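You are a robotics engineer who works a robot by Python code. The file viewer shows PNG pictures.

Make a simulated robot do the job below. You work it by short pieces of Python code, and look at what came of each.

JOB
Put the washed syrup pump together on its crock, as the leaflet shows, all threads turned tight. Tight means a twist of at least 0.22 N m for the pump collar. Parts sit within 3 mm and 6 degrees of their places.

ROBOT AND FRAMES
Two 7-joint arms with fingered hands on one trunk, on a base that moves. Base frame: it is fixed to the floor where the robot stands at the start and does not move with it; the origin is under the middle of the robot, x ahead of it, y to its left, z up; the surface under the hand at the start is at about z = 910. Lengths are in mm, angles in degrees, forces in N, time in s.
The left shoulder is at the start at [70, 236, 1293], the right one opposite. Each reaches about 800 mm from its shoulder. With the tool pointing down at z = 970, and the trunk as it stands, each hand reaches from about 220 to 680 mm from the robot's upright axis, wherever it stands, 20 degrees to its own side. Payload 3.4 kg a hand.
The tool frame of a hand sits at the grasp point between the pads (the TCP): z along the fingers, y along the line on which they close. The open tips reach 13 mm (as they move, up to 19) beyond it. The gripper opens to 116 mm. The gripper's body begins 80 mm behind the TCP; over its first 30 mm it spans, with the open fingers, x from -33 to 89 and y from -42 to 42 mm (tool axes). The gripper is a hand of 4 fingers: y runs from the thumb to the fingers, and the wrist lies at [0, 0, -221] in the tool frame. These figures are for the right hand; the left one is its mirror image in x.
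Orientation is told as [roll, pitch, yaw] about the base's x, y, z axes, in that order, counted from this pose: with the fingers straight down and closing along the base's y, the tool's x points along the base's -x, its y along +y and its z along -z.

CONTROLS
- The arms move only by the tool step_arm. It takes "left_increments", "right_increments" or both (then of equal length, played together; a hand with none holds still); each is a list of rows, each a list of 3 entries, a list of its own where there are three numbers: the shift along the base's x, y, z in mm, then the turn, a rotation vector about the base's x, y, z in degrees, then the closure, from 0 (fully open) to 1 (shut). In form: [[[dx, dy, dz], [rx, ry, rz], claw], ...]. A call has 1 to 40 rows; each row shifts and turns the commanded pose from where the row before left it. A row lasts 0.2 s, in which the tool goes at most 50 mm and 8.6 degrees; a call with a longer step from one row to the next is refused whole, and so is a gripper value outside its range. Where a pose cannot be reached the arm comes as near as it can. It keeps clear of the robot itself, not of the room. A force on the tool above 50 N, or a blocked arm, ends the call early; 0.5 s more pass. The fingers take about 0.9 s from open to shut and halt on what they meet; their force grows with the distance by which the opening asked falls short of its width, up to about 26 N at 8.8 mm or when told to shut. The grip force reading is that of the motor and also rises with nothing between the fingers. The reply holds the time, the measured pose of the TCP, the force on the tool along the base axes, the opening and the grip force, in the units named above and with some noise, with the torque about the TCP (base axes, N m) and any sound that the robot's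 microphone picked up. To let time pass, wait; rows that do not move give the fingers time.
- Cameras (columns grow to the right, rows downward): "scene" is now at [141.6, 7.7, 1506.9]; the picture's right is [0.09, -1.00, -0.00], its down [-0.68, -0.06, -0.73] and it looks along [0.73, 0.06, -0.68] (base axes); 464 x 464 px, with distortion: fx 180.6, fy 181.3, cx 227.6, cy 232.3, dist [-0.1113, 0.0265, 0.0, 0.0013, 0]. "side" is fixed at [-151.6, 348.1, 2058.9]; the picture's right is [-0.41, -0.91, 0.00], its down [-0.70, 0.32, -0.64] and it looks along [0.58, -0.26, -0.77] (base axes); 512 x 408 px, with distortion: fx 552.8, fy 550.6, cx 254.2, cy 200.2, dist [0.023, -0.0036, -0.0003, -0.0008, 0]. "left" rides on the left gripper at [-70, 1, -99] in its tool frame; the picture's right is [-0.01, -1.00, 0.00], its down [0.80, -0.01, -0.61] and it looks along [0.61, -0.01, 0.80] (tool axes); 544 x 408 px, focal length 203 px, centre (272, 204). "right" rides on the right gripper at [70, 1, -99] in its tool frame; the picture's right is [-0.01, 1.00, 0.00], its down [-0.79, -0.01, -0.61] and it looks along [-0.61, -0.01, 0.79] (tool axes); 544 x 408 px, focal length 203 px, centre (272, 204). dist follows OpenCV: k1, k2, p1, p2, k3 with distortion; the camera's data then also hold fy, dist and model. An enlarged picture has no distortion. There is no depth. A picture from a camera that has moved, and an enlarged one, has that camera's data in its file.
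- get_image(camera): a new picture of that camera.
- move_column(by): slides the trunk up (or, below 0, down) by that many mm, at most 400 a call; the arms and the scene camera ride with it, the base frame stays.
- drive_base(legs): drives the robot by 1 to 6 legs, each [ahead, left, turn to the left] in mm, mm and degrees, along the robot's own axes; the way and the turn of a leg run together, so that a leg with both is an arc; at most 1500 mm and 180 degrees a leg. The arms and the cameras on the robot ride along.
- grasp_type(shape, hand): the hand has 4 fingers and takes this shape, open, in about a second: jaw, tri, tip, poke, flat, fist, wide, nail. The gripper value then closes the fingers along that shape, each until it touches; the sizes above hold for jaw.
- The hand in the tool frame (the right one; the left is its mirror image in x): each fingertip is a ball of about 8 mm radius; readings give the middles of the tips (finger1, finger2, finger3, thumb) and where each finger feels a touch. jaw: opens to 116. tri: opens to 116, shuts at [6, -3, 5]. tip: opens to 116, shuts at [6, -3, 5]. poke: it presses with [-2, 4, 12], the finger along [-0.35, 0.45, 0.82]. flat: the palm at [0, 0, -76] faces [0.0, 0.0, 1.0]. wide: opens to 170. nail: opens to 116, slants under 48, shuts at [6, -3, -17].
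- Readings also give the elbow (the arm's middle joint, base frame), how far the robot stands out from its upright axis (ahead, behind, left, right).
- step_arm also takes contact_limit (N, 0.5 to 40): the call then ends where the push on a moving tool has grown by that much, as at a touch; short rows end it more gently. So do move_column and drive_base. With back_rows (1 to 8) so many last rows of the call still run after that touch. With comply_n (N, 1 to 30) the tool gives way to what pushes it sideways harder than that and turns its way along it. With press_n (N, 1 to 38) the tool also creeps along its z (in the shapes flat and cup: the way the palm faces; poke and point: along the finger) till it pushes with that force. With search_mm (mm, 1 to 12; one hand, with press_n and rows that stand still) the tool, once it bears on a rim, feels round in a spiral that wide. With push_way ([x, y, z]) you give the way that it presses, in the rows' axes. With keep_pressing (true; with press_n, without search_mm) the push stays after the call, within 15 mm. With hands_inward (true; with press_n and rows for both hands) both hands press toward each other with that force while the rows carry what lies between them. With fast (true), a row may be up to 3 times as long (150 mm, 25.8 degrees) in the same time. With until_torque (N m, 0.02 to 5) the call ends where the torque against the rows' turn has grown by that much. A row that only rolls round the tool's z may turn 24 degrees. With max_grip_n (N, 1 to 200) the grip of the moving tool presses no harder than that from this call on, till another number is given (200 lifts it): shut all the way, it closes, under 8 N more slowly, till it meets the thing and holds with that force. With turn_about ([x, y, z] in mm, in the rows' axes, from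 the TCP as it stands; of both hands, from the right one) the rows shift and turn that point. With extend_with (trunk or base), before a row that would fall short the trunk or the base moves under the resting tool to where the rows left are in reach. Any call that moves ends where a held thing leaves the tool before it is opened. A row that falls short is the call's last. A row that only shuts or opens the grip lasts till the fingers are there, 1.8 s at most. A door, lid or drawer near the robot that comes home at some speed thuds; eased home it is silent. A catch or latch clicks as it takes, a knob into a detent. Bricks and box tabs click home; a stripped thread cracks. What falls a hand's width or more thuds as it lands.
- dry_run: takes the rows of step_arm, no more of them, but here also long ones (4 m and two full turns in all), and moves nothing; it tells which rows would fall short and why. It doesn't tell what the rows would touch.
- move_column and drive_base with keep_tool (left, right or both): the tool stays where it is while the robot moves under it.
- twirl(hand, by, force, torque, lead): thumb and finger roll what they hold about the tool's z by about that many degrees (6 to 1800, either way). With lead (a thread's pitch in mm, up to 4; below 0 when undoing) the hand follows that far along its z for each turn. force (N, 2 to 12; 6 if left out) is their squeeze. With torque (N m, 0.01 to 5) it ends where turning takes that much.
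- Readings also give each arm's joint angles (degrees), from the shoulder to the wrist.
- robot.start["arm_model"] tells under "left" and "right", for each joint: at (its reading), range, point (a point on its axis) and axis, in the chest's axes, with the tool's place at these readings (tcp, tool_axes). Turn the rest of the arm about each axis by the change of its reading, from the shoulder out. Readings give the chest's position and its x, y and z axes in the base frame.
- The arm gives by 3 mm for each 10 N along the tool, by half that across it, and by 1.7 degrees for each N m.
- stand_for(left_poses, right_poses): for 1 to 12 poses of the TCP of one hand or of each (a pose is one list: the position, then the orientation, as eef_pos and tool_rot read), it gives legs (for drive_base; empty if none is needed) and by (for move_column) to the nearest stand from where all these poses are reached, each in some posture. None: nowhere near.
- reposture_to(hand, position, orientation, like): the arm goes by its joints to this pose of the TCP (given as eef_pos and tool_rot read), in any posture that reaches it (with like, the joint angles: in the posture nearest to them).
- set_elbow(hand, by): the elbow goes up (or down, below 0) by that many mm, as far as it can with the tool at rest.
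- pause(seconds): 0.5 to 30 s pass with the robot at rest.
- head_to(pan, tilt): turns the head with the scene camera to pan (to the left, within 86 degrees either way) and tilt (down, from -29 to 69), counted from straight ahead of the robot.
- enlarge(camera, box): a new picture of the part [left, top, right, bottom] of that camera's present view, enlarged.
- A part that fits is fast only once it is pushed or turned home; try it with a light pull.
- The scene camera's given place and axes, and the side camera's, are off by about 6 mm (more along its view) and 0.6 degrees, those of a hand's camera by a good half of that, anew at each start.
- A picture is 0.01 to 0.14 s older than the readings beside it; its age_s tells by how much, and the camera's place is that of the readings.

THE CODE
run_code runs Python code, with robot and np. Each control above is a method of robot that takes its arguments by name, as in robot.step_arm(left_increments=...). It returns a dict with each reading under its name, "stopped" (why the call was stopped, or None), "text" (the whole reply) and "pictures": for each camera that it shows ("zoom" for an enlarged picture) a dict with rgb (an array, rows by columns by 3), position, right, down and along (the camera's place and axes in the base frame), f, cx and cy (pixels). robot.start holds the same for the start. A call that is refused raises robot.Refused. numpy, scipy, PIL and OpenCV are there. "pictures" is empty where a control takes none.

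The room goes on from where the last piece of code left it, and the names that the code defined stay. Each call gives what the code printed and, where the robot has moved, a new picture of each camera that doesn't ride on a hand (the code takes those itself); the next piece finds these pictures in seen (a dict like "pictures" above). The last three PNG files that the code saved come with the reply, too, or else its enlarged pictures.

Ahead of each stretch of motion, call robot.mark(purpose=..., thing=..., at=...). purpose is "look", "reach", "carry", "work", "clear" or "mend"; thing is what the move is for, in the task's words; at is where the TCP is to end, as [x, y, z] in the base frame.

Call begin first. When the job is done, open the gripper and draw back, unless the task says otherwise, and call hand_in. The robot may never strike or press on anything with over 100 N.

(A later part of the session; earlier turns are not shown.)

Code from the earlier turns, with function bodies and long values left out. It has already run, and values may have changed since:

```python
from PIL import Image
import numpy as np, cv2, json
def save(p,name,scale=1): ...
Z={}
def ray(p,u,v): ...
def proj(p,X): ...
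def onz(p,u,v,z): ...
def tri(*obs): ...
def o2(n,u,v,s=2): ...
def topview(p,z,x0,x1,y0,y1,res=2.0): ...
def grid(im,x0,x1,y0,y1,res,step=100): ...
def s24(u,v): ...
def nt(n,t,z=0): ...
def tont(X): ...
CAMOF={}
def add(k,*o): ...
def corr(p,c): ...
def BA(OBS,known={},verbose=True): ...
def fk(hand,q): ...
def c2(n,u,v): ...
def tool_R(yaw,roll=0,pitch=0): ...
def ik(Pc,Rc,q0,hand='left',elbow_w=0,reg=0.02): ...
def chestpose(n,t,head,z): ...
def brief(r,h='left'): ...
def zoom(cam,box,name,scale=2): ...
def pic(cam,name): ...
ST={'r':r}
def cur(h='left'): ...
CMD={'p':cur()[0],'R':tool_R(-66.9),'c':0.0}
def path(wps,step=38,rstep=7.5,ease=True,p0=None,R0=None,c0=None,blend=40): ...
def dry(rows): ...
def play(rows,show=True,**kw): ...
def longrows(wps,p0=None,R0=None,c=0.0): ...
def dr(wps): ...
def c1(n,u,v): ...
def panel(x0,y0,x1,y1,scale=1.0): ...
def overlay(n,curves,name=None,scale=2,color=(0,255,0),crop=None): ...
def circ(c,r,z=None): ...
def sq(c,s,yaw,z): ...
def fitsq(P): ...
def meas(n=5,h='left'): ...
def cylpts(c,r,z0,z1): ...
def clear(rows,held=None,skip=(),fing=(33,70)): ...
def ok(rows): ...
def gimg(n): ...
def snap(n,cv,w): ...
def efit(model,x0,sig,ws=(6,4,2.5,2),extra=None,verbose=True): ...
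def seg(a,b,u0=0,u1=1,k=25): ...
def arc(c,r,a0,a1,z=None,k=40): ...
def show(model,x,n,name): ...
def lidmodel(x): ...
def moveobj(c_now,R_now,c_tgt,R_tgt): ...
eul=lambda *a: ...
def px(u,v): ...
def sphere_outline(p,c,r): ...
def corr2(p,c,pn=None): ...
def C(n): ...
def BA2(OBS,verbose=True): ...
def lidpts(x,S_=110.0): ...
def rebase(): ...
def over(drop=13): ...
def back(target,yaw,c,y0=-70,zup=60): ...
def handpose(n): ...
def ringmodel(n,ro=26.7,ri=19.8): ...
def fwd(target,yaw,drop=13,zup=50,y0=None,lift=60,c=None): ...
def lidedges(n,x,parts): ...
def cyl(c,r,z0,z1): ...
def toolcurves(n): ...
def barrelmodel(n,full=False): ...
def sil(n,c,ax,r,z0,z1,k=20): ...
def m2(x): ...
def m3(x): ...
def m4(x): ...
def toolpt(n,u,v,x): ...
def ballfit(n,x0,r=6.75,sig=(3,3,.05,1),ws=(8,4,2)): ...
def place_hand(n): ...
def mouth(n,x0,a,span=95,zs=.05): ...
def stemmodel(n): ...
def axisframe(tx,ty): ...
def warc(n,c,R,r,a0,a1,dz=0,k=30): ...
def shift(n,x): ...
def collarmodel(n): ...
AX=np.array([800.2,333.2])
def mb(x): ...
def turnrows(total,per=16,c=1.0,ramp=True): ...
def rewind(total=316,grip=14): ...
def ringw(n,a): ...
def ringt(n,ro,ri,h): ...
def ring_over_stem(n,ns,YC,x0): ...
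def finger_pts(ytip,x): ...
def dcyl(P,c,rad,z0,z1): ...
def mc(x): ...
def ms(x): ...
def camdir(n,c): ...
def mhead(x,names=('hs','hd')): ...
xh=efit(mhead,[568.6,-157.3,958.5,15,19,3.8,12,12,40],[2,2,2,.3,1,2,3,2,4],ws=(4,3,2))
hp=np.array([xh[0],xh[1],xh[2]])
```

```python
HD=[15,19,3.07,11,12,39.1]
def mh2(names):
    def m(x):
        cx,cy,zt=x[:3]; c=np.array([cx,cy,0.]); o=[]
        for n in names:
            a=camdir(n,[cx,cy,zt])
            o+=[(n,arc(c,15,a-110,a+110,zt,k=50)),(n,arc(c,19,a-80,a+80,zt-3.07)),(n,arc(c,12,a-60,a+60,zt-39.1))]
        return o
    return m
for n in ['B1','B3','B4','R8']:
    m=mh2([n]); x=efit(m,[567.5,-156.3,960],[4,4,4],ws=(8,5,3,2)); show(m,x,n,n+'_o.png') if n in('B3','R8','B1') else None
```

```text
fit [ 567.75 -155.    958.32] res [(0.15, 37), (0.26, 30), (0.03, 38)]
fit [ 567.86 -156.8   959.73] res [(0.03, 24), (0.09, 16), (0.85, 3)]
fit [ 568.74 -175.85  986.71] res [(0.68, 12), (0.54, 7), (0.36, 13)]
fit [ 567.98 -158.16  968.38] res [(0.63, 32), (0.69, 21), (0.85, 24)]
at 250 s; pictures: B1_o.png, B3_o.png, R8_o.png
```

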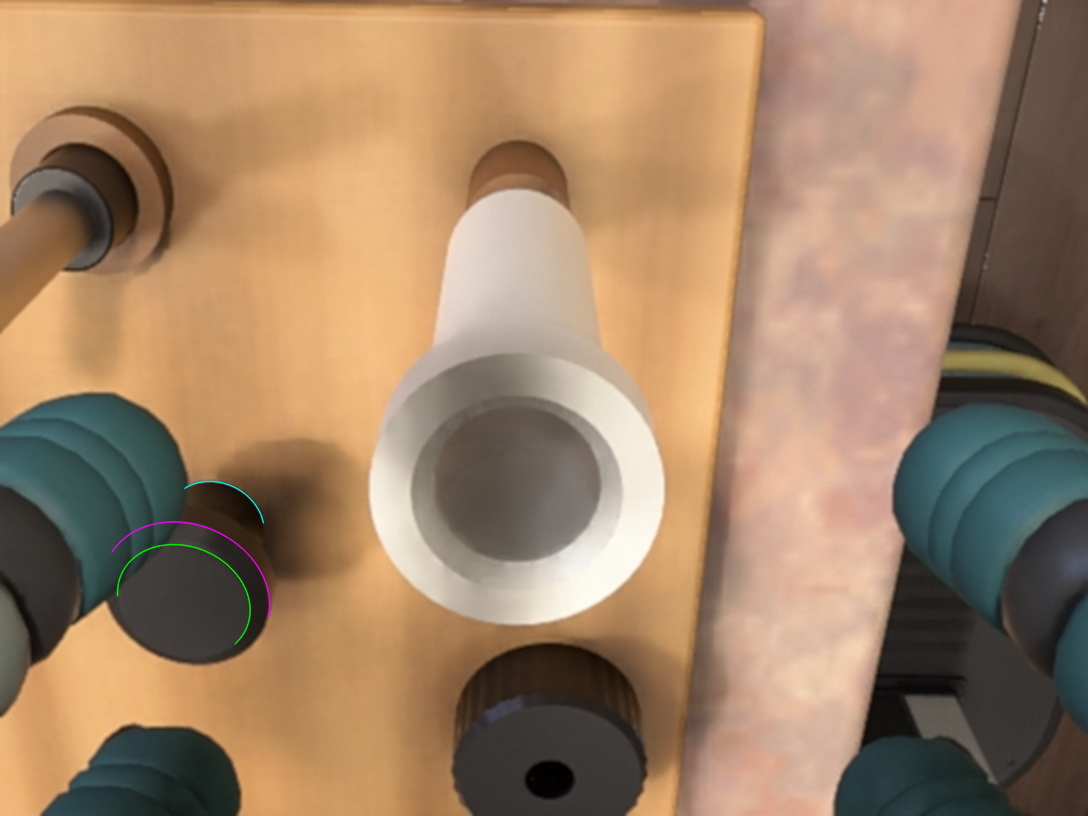

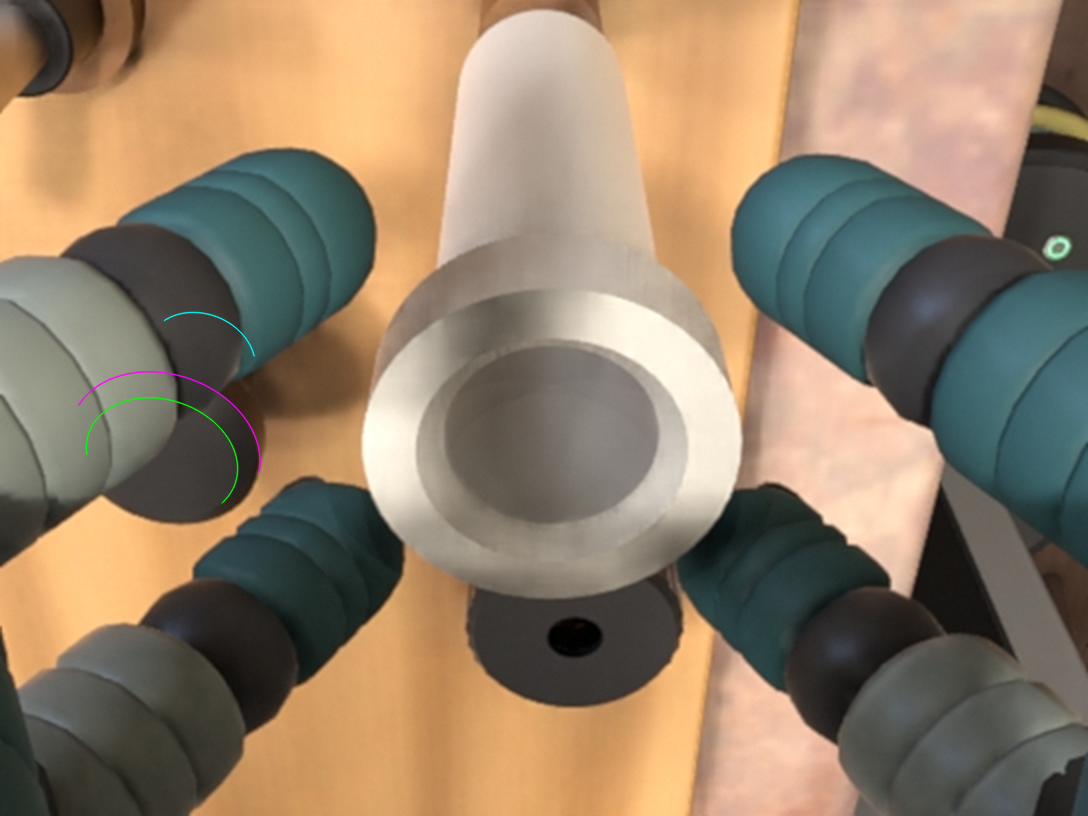

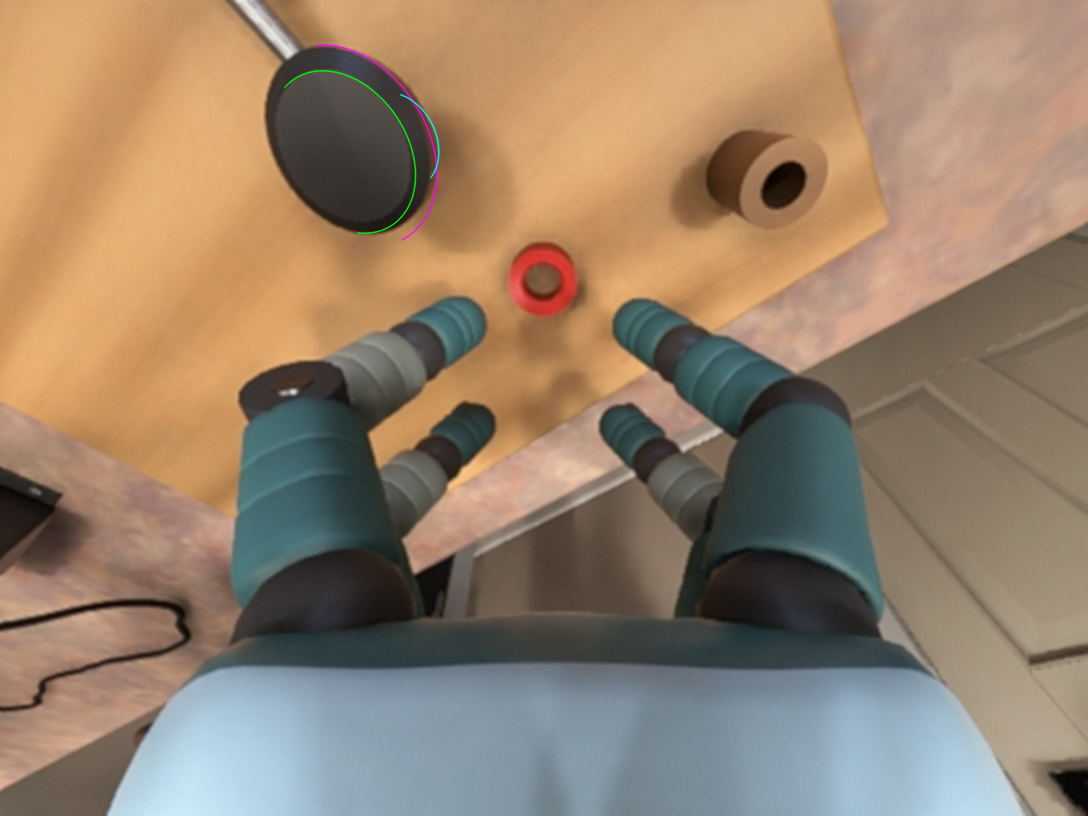

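```python
def spout_sil(n,c,th,z0,sl,r,s0=30,s1=55):
    d=np.array([np.cos(np.radians(th)),np.sin(np.radians(th)),sl]); d/=np.linalg.norm(d)
    return sil(n,np.array([c[0],c[1],z0]),d,r,s0,s1)
def msp(x): return spout_sil('hs',xh[:2],*x)+spout_sil('hd',xh[:2],*x)
xsp=efit(msp,[25,942,0,3.2],[5,5,.1,1],ws=(10,6,3,2)); show(msp,xsp,'hd','hd_o.png')
xsp=efit(msp,[xsp[0],xsp[1],0,xsp[3]],[5,5,.001,1],ws=(3,2))
HP=np.array([567.8,-156.3,960.0])
YH=xsp[0]-90; RH=tool_R(YH)
rebase(); p0=CMD['p'].copy()
pre=np.array([HP[0],HP[1],988.])
rows0=[[[0,0,0],[0,0,0],0.7]]
rows1=path([(p0+[0,0,70],None,0.7)]+[(w,RH,0.62) for w in over()]+[(nt(478,-335,1085),RH,0.62),(pre+[0,0,35],RH,0.62),(pre,RH,0.62)],c0=0.7,blend=25)
ok(rows0+rows1); clear(rows1,skip=('head',))
P=p0+np.cumsum([r[0] for r in rows1],0); print(np.array([tont(p) for p in P]).round())
```

```text
fit [2.4470e+01 9.3907e+02 5.0000e-02 1.5200e+00] res [(0.48, 20), (0.25, 20), (0.03, 20), (0.05, 20)]
fit [ 23.01 939.36   0.     1.53] res [(0.63, 19), (0.19, 20), (0.39, 10), (0.07, 20)]
23 every row is in reach
clearance {'leaflet': (28, 9), 'crock': (0, 0)}
[[ 868.    7. 1126.]
 [ 867.    6. 1162.]
 [ 851.   -4. 1183.]
 [ 821.  -22. 1192.]
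 [ 790.  -40. 1199.]
 [ 758.  -58. 1207.]
 [ 727.  -75. 1214.]
 [ 695.  -93. 1220.]
 [ 665. -112. 1219.]
 [ 635. -133. 1214.]
 [ 605. -154. 1210.]
 [ 578. -176. 1202.]
 [ 559. -201. 1185.]
 [ 543. -227. 1166.]
 [ 527. -254. 1146.]
 [ 511. -280. 1126.]
 [ 495. -307. 1106.]
 [ 480. -332. 1085.]
 [ 469. -351. 1056.]
 [ 462. -365. 1024.]
 [ 460. -368.  999.]
 [ 460. -368.  988.]]
at 250 s; pictures: scene, side, hd_o.png
```

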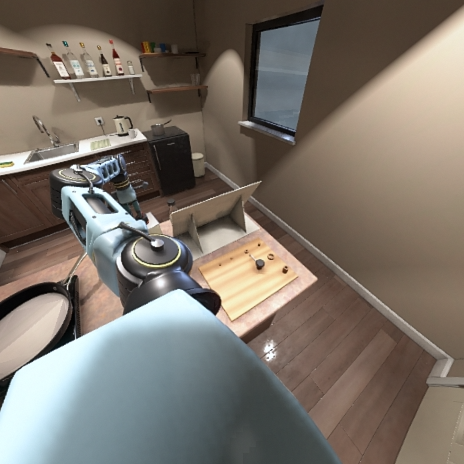

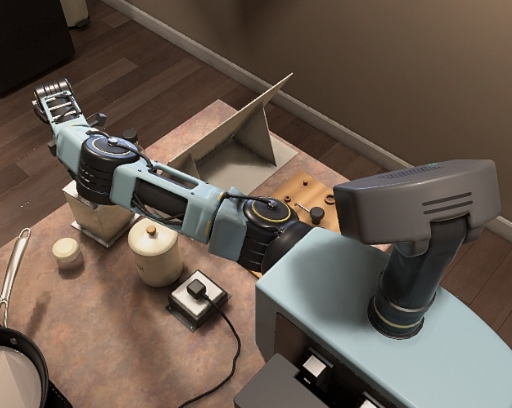

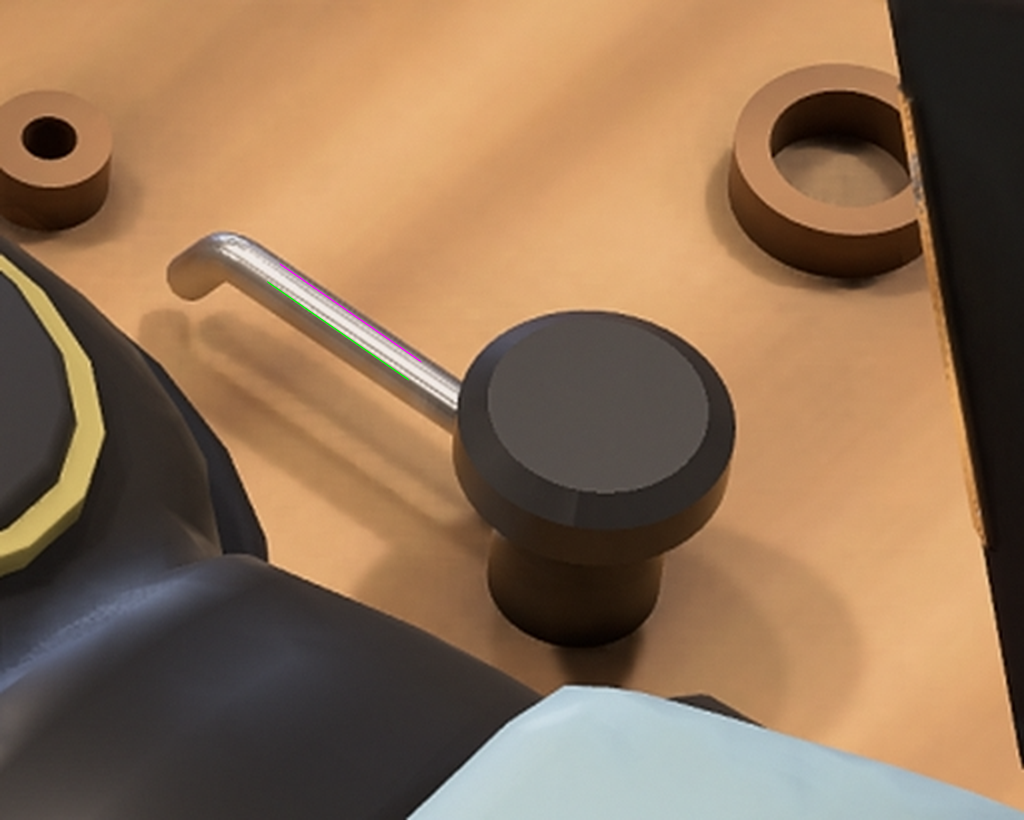

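```python
robot.mark(purpose='clear',thing='red ring',at=[float(p0[0]),float(p0[1]),1162.0])
r=play(rows0+rows1[:2])
if not r['stopped']:
    robot.mark(purpose='reach',thing='pump head',at=[float(HP[0]),float(HP[1]),957.5])
    r=play(rows1[2:]); print(r['left_elbow'])
    zoom('left',[170,110,374,263],'h1'); zoom('side',[55,125,135,215],'h1s')
```

```text
t 252.1 stopped None pos [794.6, 347.8, 1161.2] nt [ 867.4    5.1 1161.2] rot [-0.5, -0.2, -69.9] F [0.1, 0.2, -0.1] M [0.0, 0.0, -0.01] gap 34.9 grip 0.0 q [65.1, 118.6, -87.4, 51.3, 111.7, -82.8, 18.5]
["left joints allow a turn about the tool's z of: [190.0, -160.0]"]
t 256.7 stopped None pos [566.2, -157.3, 989.2] nt [ 457.8 -368.4  989.2] rot [0.1, 0.0, -67.1] F [0.3, 0.3, -0.1] M [0.02, 0.01, 0.0] gap 44.2 grip 0.0 q [34.3, 67.3, -50.0, 99.0, 69.0, -80.3, 116.1]
["left joints allow a turn about the tool's z of: [290.0, -60.0]"]
[554.7, 143.4, 1274.7]
at 257 s; pictures: scene, side, h1.png, h1s.png
```

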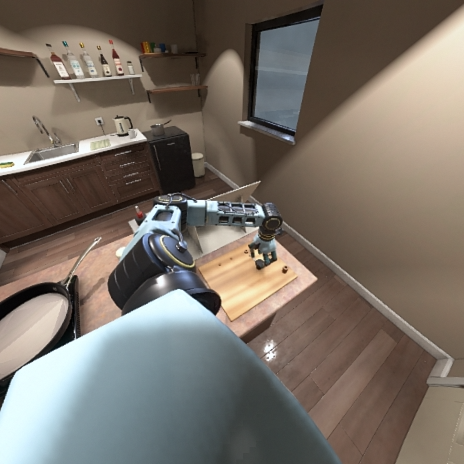

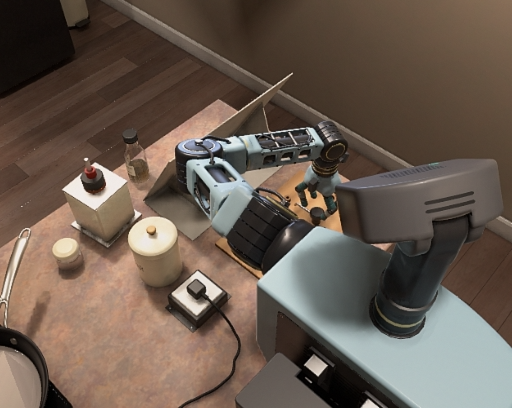

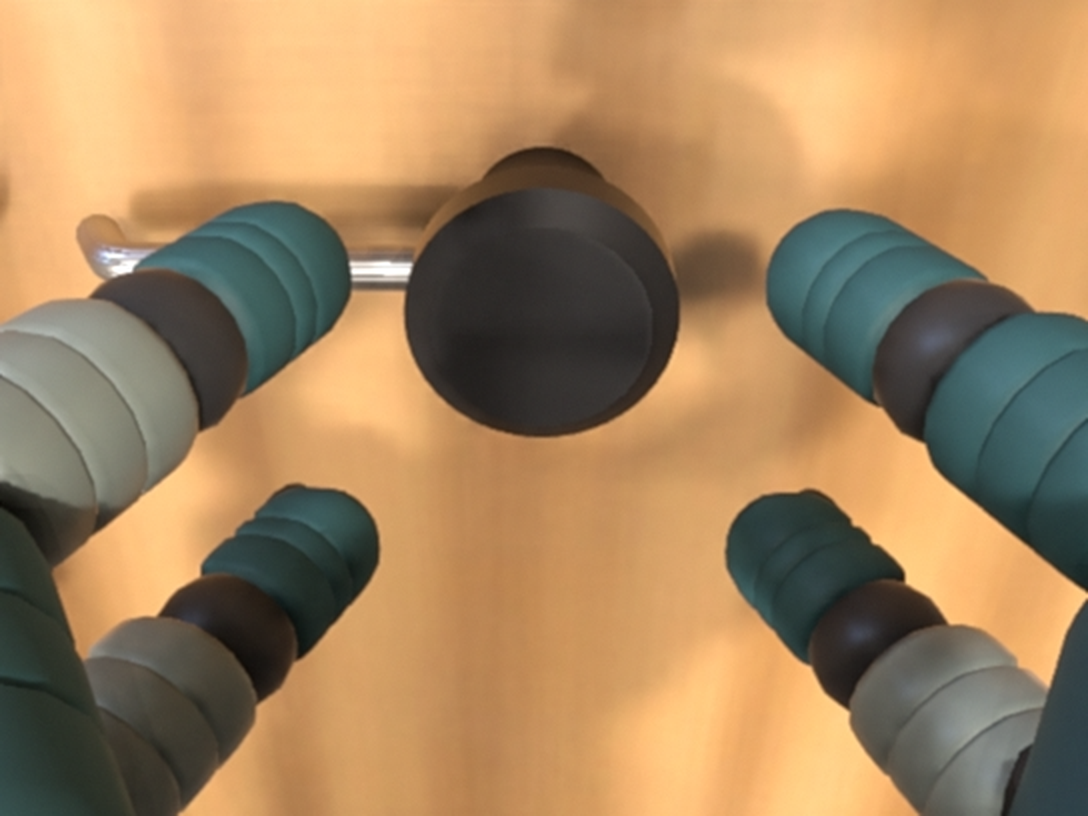

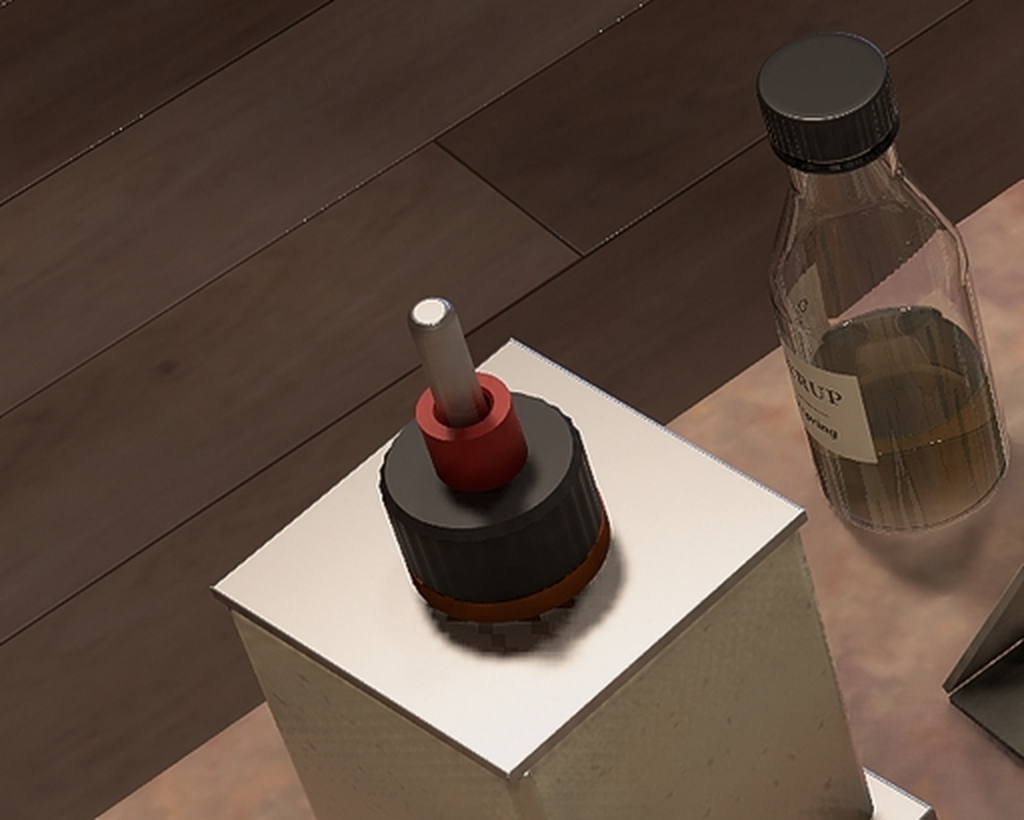

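```python
def mh3(n):
    def m(x):
        cx,cy,zt=x[:3]; c=np.array([cx,cy,0.]); a=camdir(n,[cx,cy,zt])
        return [(n,arc(c,19,a+100,a+150,zt-3.07)),(n,arc(c,19,a-150,a-100,zt-3.07)),(n,arc(c,19,a-30,a+60,zt-3.07)),(n,arc(c,19,a+40,a+65,zt-11)),(n,arc(c,19,a-65,a-40,zt-11)),(n,arc(c,12,a-60,a+60,zt-39.1)),(n,arc(c,15,a+165,a+195,zt,k=10))]
    return m
m=mh3('h1'); x1=efit(m,[567.8,-156.3,960],[4,4,4],ws=(12,8,4,2)); show(m,x1,'h1','h1_o.png')
ph,Rh=handpose('h1'); print('hand',ph.round(1),cur()[0],'head top in tool',(Rh.T@(x1-ph)).round(2))
for u,v in [(380,270),(130,258)]:
    X=onz(*c2('h1',u,v),x1[2]-19); d=X-x1; print(X.round(1),np.degrees(np.arctan2(d[1],d[0])).round(1),np.hypot(d[0],d[1]).round(1))
print(ST['r']['left_fingertips'])
```

```text
fit [ 567.87 -154.96  957.78] res [(0.03, 40), (0.03, 40), (0.06, 40), (0.44, 32), (0.01, 39), (0.3, 40), (0.26, 3)]
hand [ 566.8 -156.2  988. ] [ 566.2 -157.3  989.2] head top in tool [ 0.69  1.41 30.22]
[ 590.1 -145.5  938.8] 23.2 24.2
[ 624.7 -132.3  938.8] 21.7 61.2
[[-19.2, 29.8, 5.5], [19.4, 29.9, 4.1], [18.8, -30.3, 4.2], [-19.5, -28.9, 5.4]]
at 257 s; pictures: h1_o.png
```

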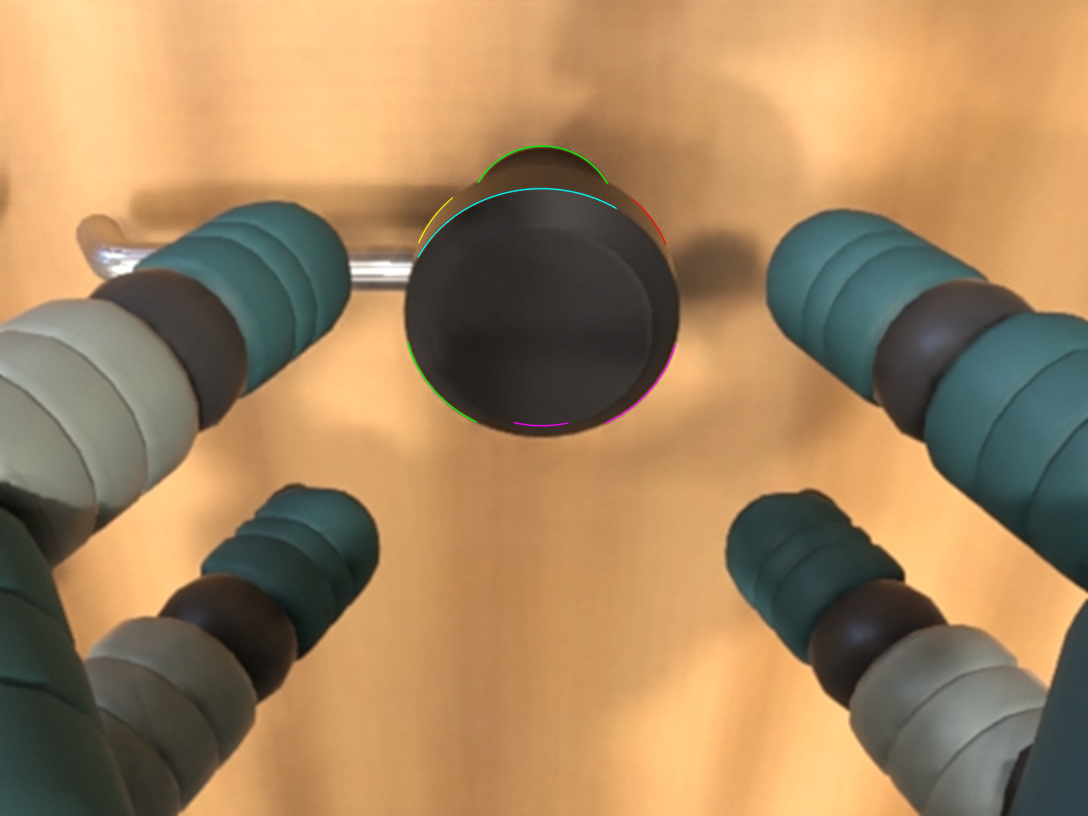

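```python
d=Rh@np.array([-0.15,1.3,32.0]); print(d)
rows=[[[d[0]*.7,d[1]*.7,d[2]*.4],[0,0,0],0.62],[[d[0]*.3,d[1]*.3,d[2]*.4],[0,0,0],0.63],[[0,0,d[2]*.2],[0,0,0],0.66]]
rows=[[[float(v) for v in a],b,c] for a,b,c in rows]
r=play(rows)
zoom('left',[170,110,374,263],'h2')
ph,Rh=handpose('h2')
m=mh3('h2'); x2=efit(m,x1,[3,3,3],ws=(12,8,4,2)); q=Rh.T@(x2-ph); print('hand',ph.round(1),'head top in tool',q.round(2))
if not r['stopped'] and abs(q[0]-.85)<1.5 and abs(q[1])<1.5 and abs(q[2]+1.8)<2:
    r=play([[[0,0,0],[0,0,0],1.0]],max_grip_n=10); print(r['left_fingertips'],r['left_touch'])
    zoom('left',[170,110,374,263],'h3'); zoom('scene',[238,236,288,280],'h3s')
else: show(m,x2,'h2','h2_o.png')
```

```text
[  1.27450455   0.4259058  -31.99783325]
t 257.9 stopped None pos [566.9, -156.2, 956.6] nt [ 458.9 -367.7  956.6] rot [0.2, 0.1, -67.2] F [-0.3, -0.3, 0.7] M [0.03, 0.0, 0.03] gap 39.9 grip 0.1 q [32.3, 64.5, -51.5, 94.9, 66.4, -76.6, 114.8]
["left joints allow a turn about the tool's z of: [290.0, -60.0]"]
fit [ 567.12 -155.38  959.53] res [(0.0, 40), (0.02, 40), (0.25, 38), (0.01, 38), (0.01, 40), (0.24, 40), (0.24, 10)]
hand [ 567.1 -156.4  956.2] head top in tool [ 0.92  0.42 -3.3 ]
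t 259.5 stopped None pos [567.3, -156.0, 956.4] nt [ 459.3 -367.7  956.4] rot [0.2, 0.1, -67.1] F [-0.8, 0.2, 0.5] M [0.02, -0.01, 0.01] gap 18.4 grip 6.6 q [32.2, 64.5, -51.5, 94.9, 66.4, -76.6, 114.9]
["left joints allow a turn about the tool's z of: [290.0, -60.0]"]
[[-19.4, 16.1, 4.0], [19.3, 14.8, 4.3], [19.5, -15.8, 4.6], [-19.2, -15.3, 3.9]] [[-14.8, 12.3, 3.1], [13.8, 11.2, 4.3], [15.1, -11.2, 4.3], [-14.1, -11.5, 4.4]]
at 260 s; pictures: scene, side, h2.png, h3.png, h3s.png
```

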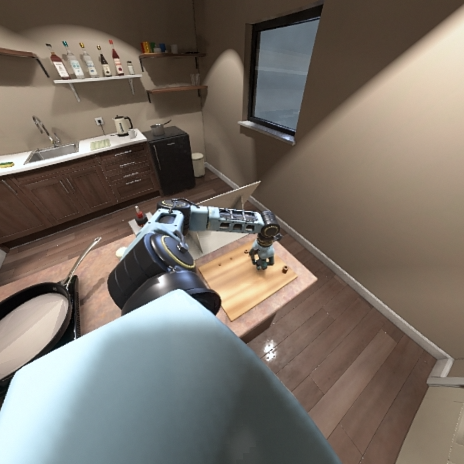

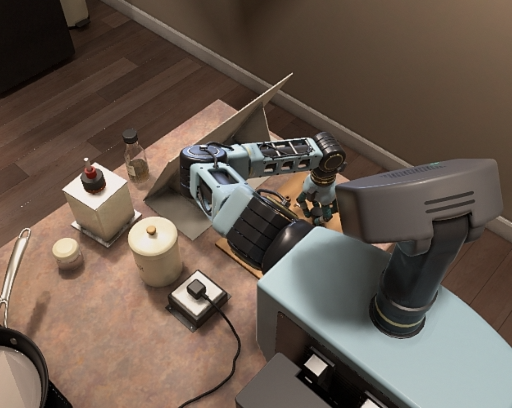

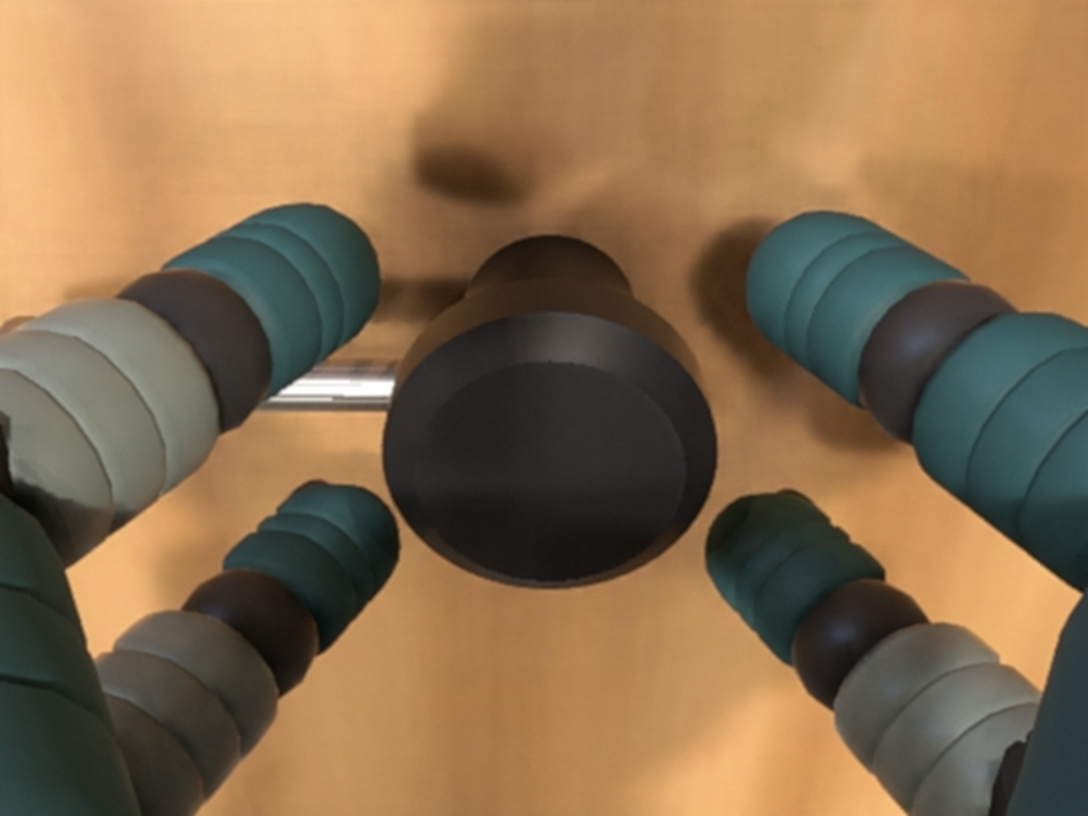

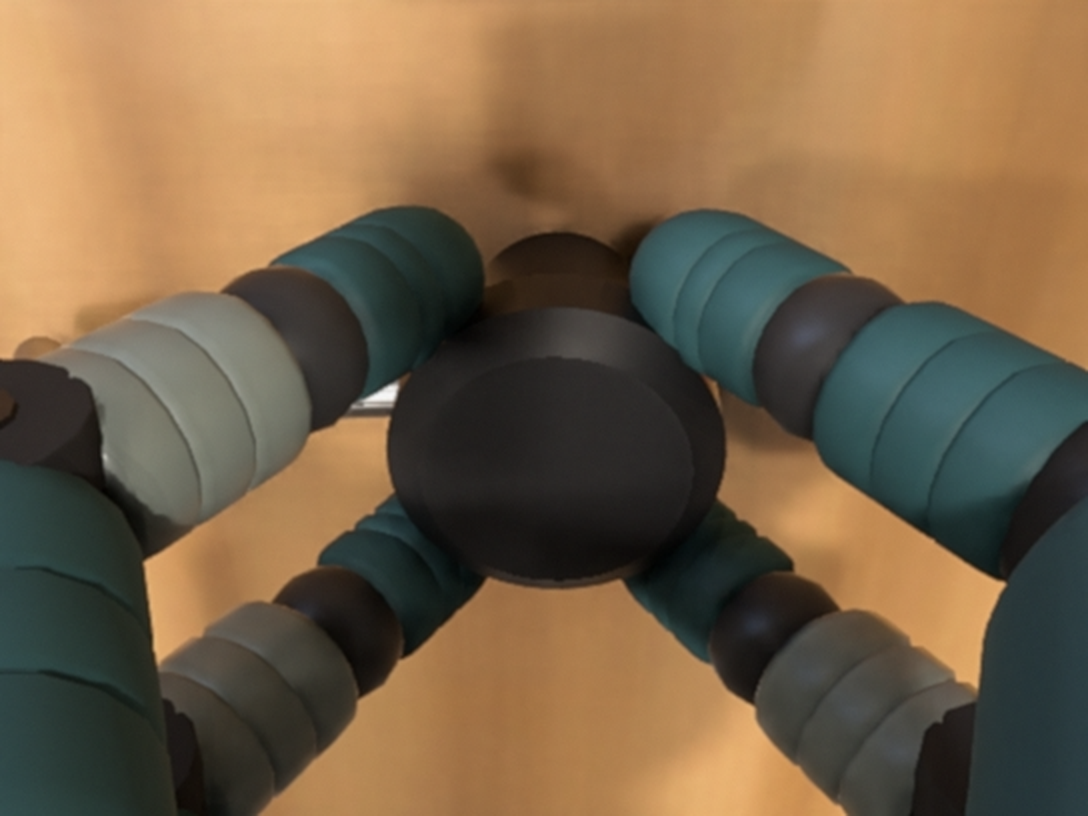

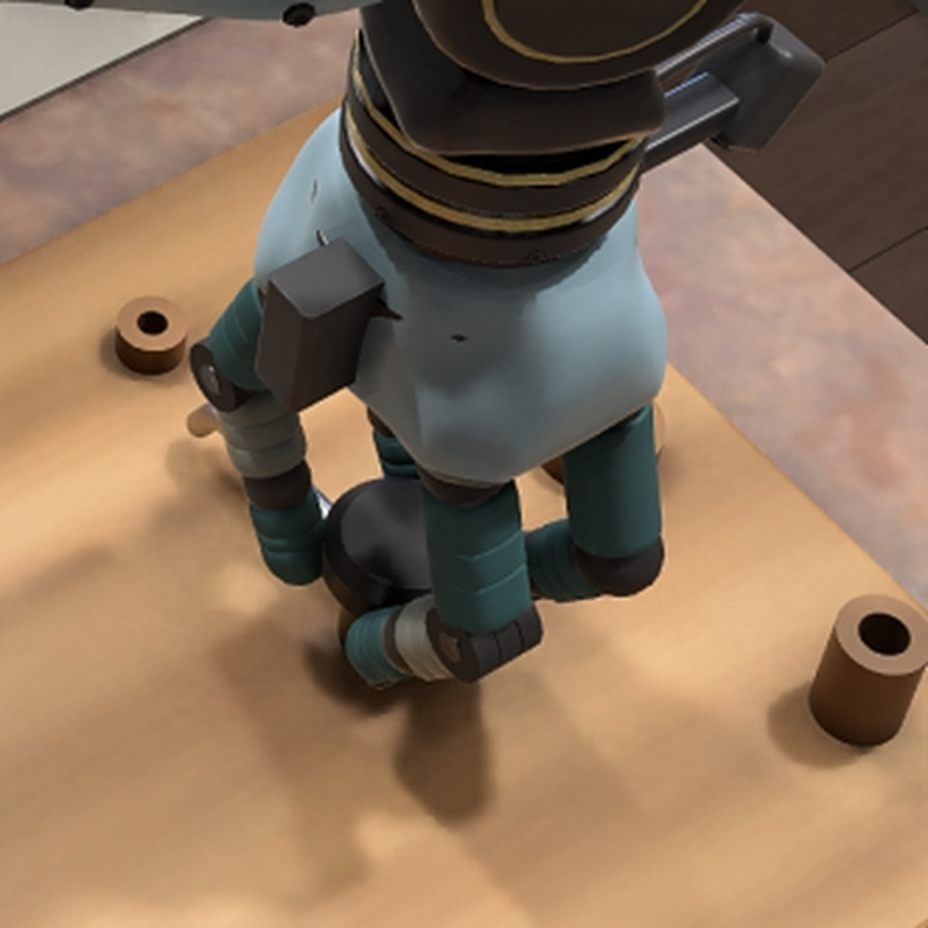

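```python
def headt(n):
    mk=toolcurves(n)
    def m(x):
        a,c,R=mk(x)
        return [a(19,-35,35,3.07),a(19,65,115,3.07),a(19,-115,-65,3.07),a(19,160,200,3.07),a(15,140,220,0),a(19,165,195,11,k=12),a(12,130,230,39.1)]
    return m
m=headt('h3'); xg=efit(m,[0.9,-0.5,-3.3,0,0],[2,2,2,4,4],ws=(8,5,3,2))
YS=31.0
robot.mark(purpose='carry',thing='pump head',at=[float(AX[0]),float(AX[1]),1160.0])
r=play([[[0,0,4],[0,0,0],1.0],[[0,0,8],[0,0,0],1.0],[[0,0,12],[0,0,0],1.0],[[0,0,16],[0,0,0],1.0]]); print(r['left_fingertips'],r['left_touch'])
zoom('left',[170,110,374,263],'h4'); zoom('scene',[238,230,292,280],'h4s')
m=headt('h4'); xg=efit(m,xg,[2,2,2,4,4],ws=(8,5,3,2)); show(m,xg,'h4','h4_o.png')
```

```text
fit [-0.12 -0.19 -4.29  1.05  0.43] res [(0.0, 24), (0.23, 25), (0.25, 25), (0.24, 23), (0.25, 16), (0.26, 6), (0.02, 23)]
t 260.9 stopped None pos [568.9, -154.8, 996.1] nt [ 461.3 -367.2  996.1] rot [0.2, 0.0, -67.1] F [-0.2, 0.6, -0.2] M [-0.02, -0.01, 0.0] gap 16.6 grip 6.8 q [36.0, 68.3, -51.4, 99.6, 70.0, -80.3, 116.3]
["left joints allow a turn about the tool's z of: [290.0, -60.0]"]
[[-19.4, 16.1, 4.0], [19.3, 14.8, 4.3], [19.5, -15.8, 4.6], [-19.2, -15.3, 3.9]] [[-14.9, 11.9, 4.6], [14.1, 10.6, 3.8], [15.1, -10.6, 4.0], [-14.7, -11.0, 3.6]]
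fit [-0.34 -0.37 -4.04  0.26  1.09] res [(0.02, 23), (0.24, 24), (0.24, 24), (0.24, 24), (0.25, 21), (0.01, 9), (0.01, 25)]
at 261 s; pictures: scene, side, h4.png, h4s.png, h4_o.png
```

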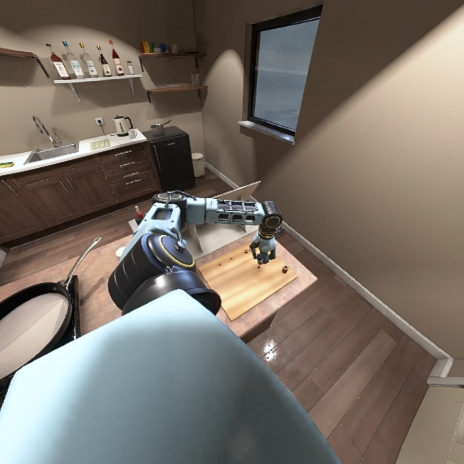

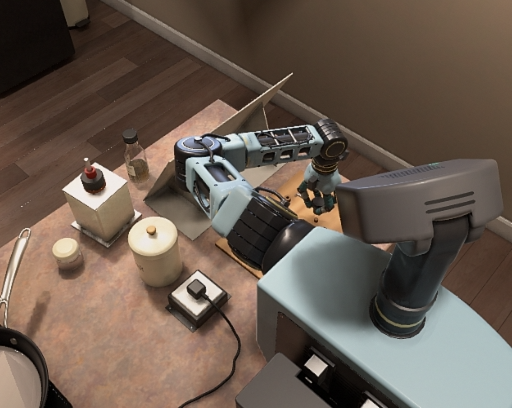

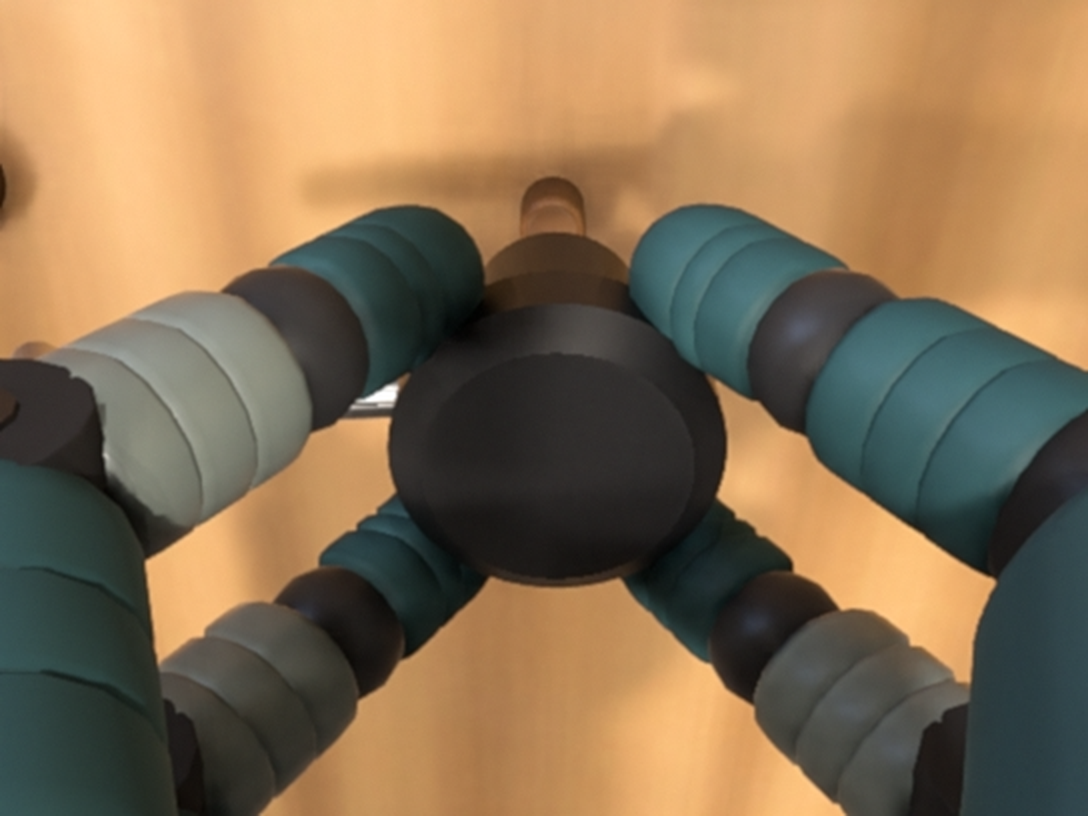

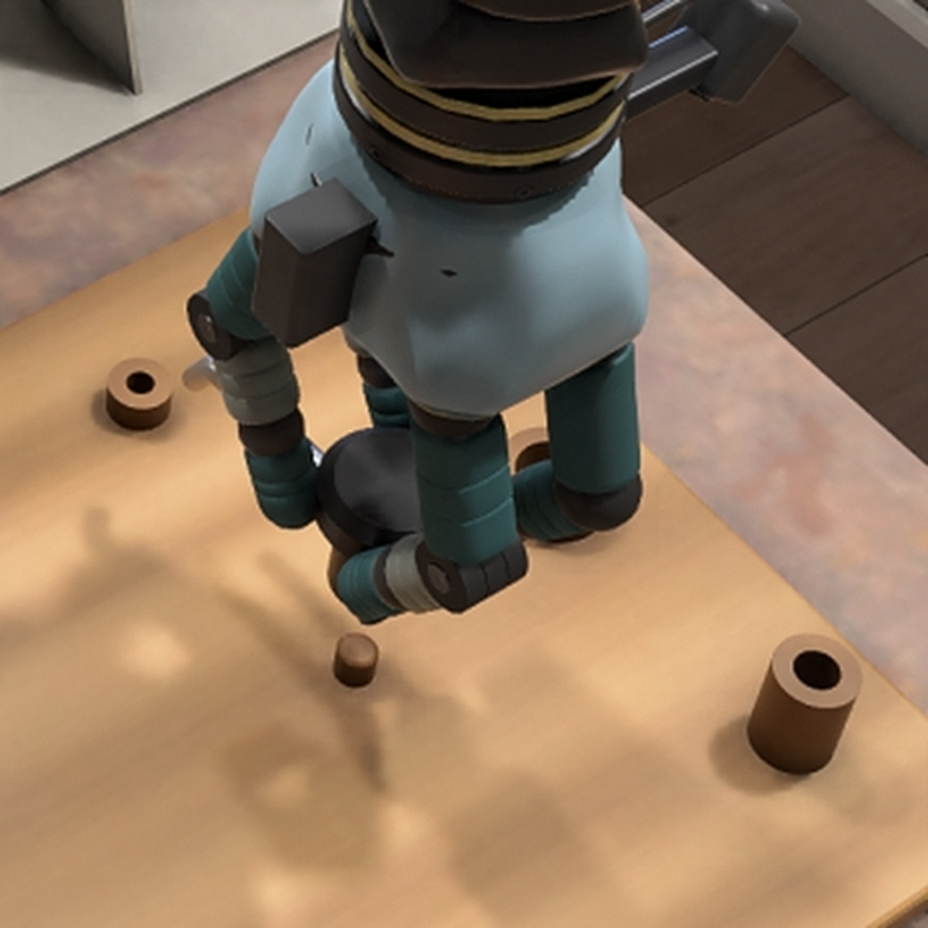

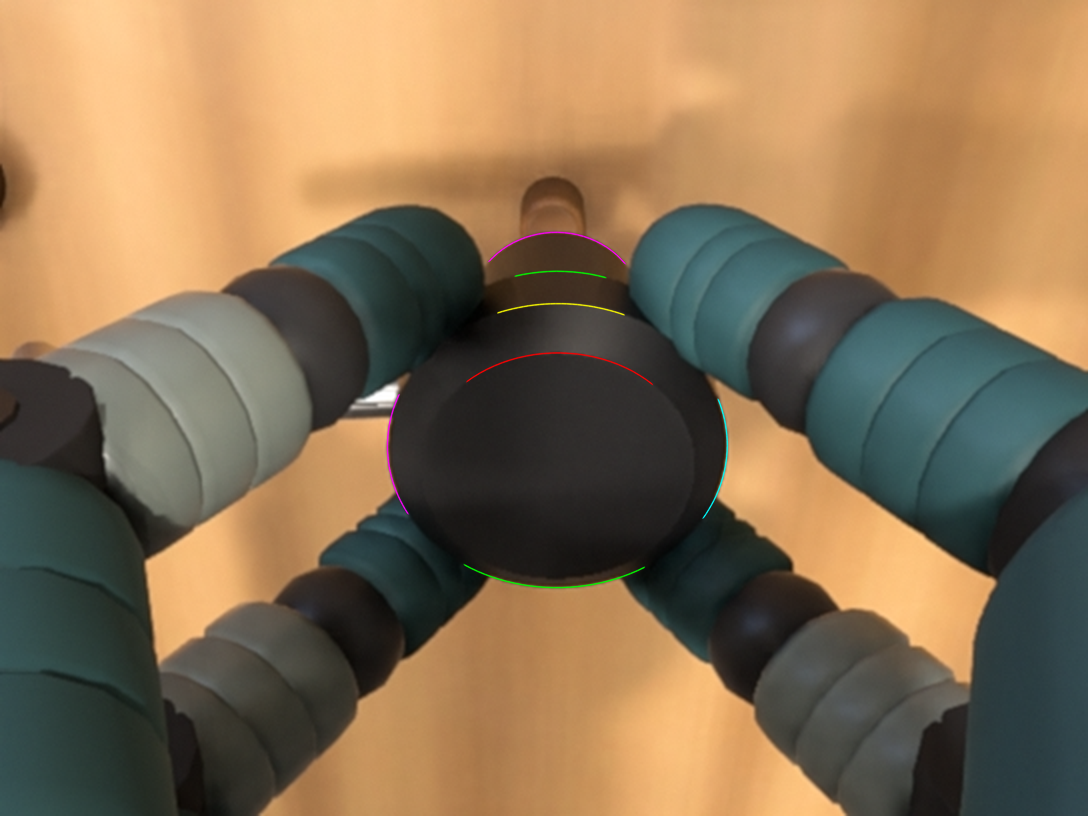

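```python
import os,glob
print(sorted([(round(os.path.getmtime(f)-os.path.getmtime('h4.png')),f) for f in glob.glob('*.png')]))
cen=nt(740,-290,1060)
for n in Z:
    p=Z[n]
    if CAMOF.get(n) in('left','right') and tont(p['position'])[0]>740:
        uv=proj(p,cen); d=(cen-p['position'])@p['along']
        if d>0 and -100<uv[0]<640 and -100<uv[1]<500: print(n,uv.round(),round(d),round(p['f']),tont(p['position']).round())
```

```text
[(-2526, 'z0.png'), (-2526, 'z1.png'), (-2526, 'z2.png'), (-2512, 'a1.png'), (-2511, 'a2.png'), (-2510, 'a3.png'), (-2507, 'b1.png'), (-2506, 'b2.png'), (-2505, 'b3.png'), (-2475, 'a4.png'), (-2457, 't1.png'), (-2457, 't2.png'), (-2456, 't3.png'), (-2381, 'c1.png'), (-2379, 'c2.png'), (-2326, 'L0.png'), (-2326, 'R0.png'), (-2310, 'r1.png'), (-2309, 'r2.png'), (-2308, 'l1.png'), (-2127, 's1.png'), (-2126, 's2.png'), (-2088, 'L1.png'), (-2072, 'leaf0.png'), (-2070, 'leaf1.png'), (-2067, 'leaf2.png'), (-2050, 'leaf3.png'), (-2046, 'leaf4.png'), (-2045, 'L2.png'), (-2018, 'o3.png'), (-1985, 'L3.png'), (-1965, 'L4.png'), (-1893, 'L5.png'), (-1892, 's3.png'), (-1859, 'L6.png'), (-1858, 'L7.png'), (-1857, 's4.png'), (-1806, 'L8.png'), (-1805, 's5.png'), (-1804, 's6.png'), (-1772, 's7.png'), (-1772, 's8.png'), (-1771, 'L9.png'), (-1740, 'L10.png'), (-1739, 's9.png'), (-1738, 's10.png'), (-1716, 'L11.png'), (-1637, 'G0.png'), (-1637, 'G1.png'), (-1619, 's11.png'), (-1608, 'G2.png'), (-1583, 'G3.png'), (-1559, 'G4.png'), (-1558, 'G5.png'), (-1557, 's12.png'), (-1526, 'G6.png'), (-1525, 's13.png'), (-1494, 'G7.png'), (-1493, 'G8.png'), (-1468, 'B0.png'), (-1466, 'B1.png'), (-1451, 'B2.png'), (-1435, 'B3.png'), (-1411, 'B4.png'), (-1384, 'B5.png'), (-1383, 's14.png'), (-1381, 's15.png'), (-1333, 'B6.png'), (-1331, 's16.png'), (-1302, 'B7.png'), (-1302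, 's17.png'), (-1257, 'K0.png'), (-1256, 'K1.png'), (-1234, 's18.png'), (-1233, 'K2.png'), (-1211, 'K3.png'), (-1208, 'K4.png'), (-1180, 's19.png'), (-1179, 'K5.png'), (-1162, 'K6.png'), (-1160, 'K7.png'), (-1159, 's20.png'), (-1121, 'P1.png'), (-1121, 's21.png'), (-1104, 'P2.png'), (-1084, 'P3.png'), (-1084, 's22.png'), (-1063, 'P4.png'), (-1062, 'P5.png'), (-1046, 'P6.png'), (-1040, 'P7.png'), (-1040, 's23.png'), (-1019, 'P8.png'), (-1015, 'P9.png'), (-992, 'Q1.png'), (-975, 'Q2.png'), (-954, 'Q3.png'), (-933, 'Q4.png'), (-932, 's24.png'), (-896, 'Q5.png'), (-895, 's25.png'), (-869, 'Q6.png'), (-868, 's26.png'), (-860, 'C1.png'), (-860, 's27.png'), (-836, 'C2.png'), (-830, 'C3.png'), (-789, 'C4.png'), (-788, 's28.png'), (-787, 'C5.png'), (-769, 'o1.png'), (-769, 'o2.png'), (-747, 'C6.png'), (-746, 's29.png'), (-713, 'C7.png'), (-712, 's30.png'), (-682, 'C8.png'), (-681, 's31.png'), (-647, 'C9.png'), (-645, 's32.png'), (-601, 'C10.png'), (-599, 's33.png'), (-572, 'C11.png'), (-498, 'R1.png'), (-498, 's34.png'), (-478, 'R2.png'), (-456, 'R3.png'), (-429, 'R4.png'), (-428, 's35.png'), (-407, 'R5.png'), (-405, 's36.png'), (-384, 'R6.png'), (-359, 's37.png'), (-358, 'R8.png'), (-357, 'R7.png'), (-335, 'R9.png'), (-315, 'R10.png'), (-268, 'r2h.png'), (-268, 'r2h_o.png'), (-230, 'r2a.png'), (-229, 'r2s.png'), (-215, 'r2a_o.png'), (-197, 'r2b.png'), (-196, 'r2t.png'), (-185, 'hs.png'), (-184, 'hd.png'), (-170, 'hs_o.png'), (-146, 'B1_o.png'), (-145, 'B3_o.png'), (-145, 'R8_o.png'), (-90, 'hd_o.png'), (-72, 'h1.png'), (-70, 'h1s.png'), (-55, 'h1_o.png'), (-28, 'h2.png'), (-25, 'h3.png'), (-23, 'h3s.png'), (0, 'h4.png'), (1, 'h4s.png'), (2, 'h4_o.png')]
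L1 [328. 159.] 327 203 [ 881. -200. 1364.]
P6 [438. 203.] 305 203 [ 867.   -8. 1303.]
at 261 s; pictures: none, as the robot has not moved
```

View leaf0.png

```text
The path leaf0.png is not an absolute path, it should start with `/`. Maybe you meant /leaf0.png?
```

```python
print(os.getcwd())
for a,b in [('L1.png','v0.png'),('leaf3.png','v1.png'),('leaf4.png','v2.png')]:
    im=Image.open(a); print(im.size); im.save(b)
```

```text
/workdir/runs/start0
(1088, 816)
(1540, 924)
(1914, 770)
at 261 s; pictures: v0.png, v1.png, v2.png
```

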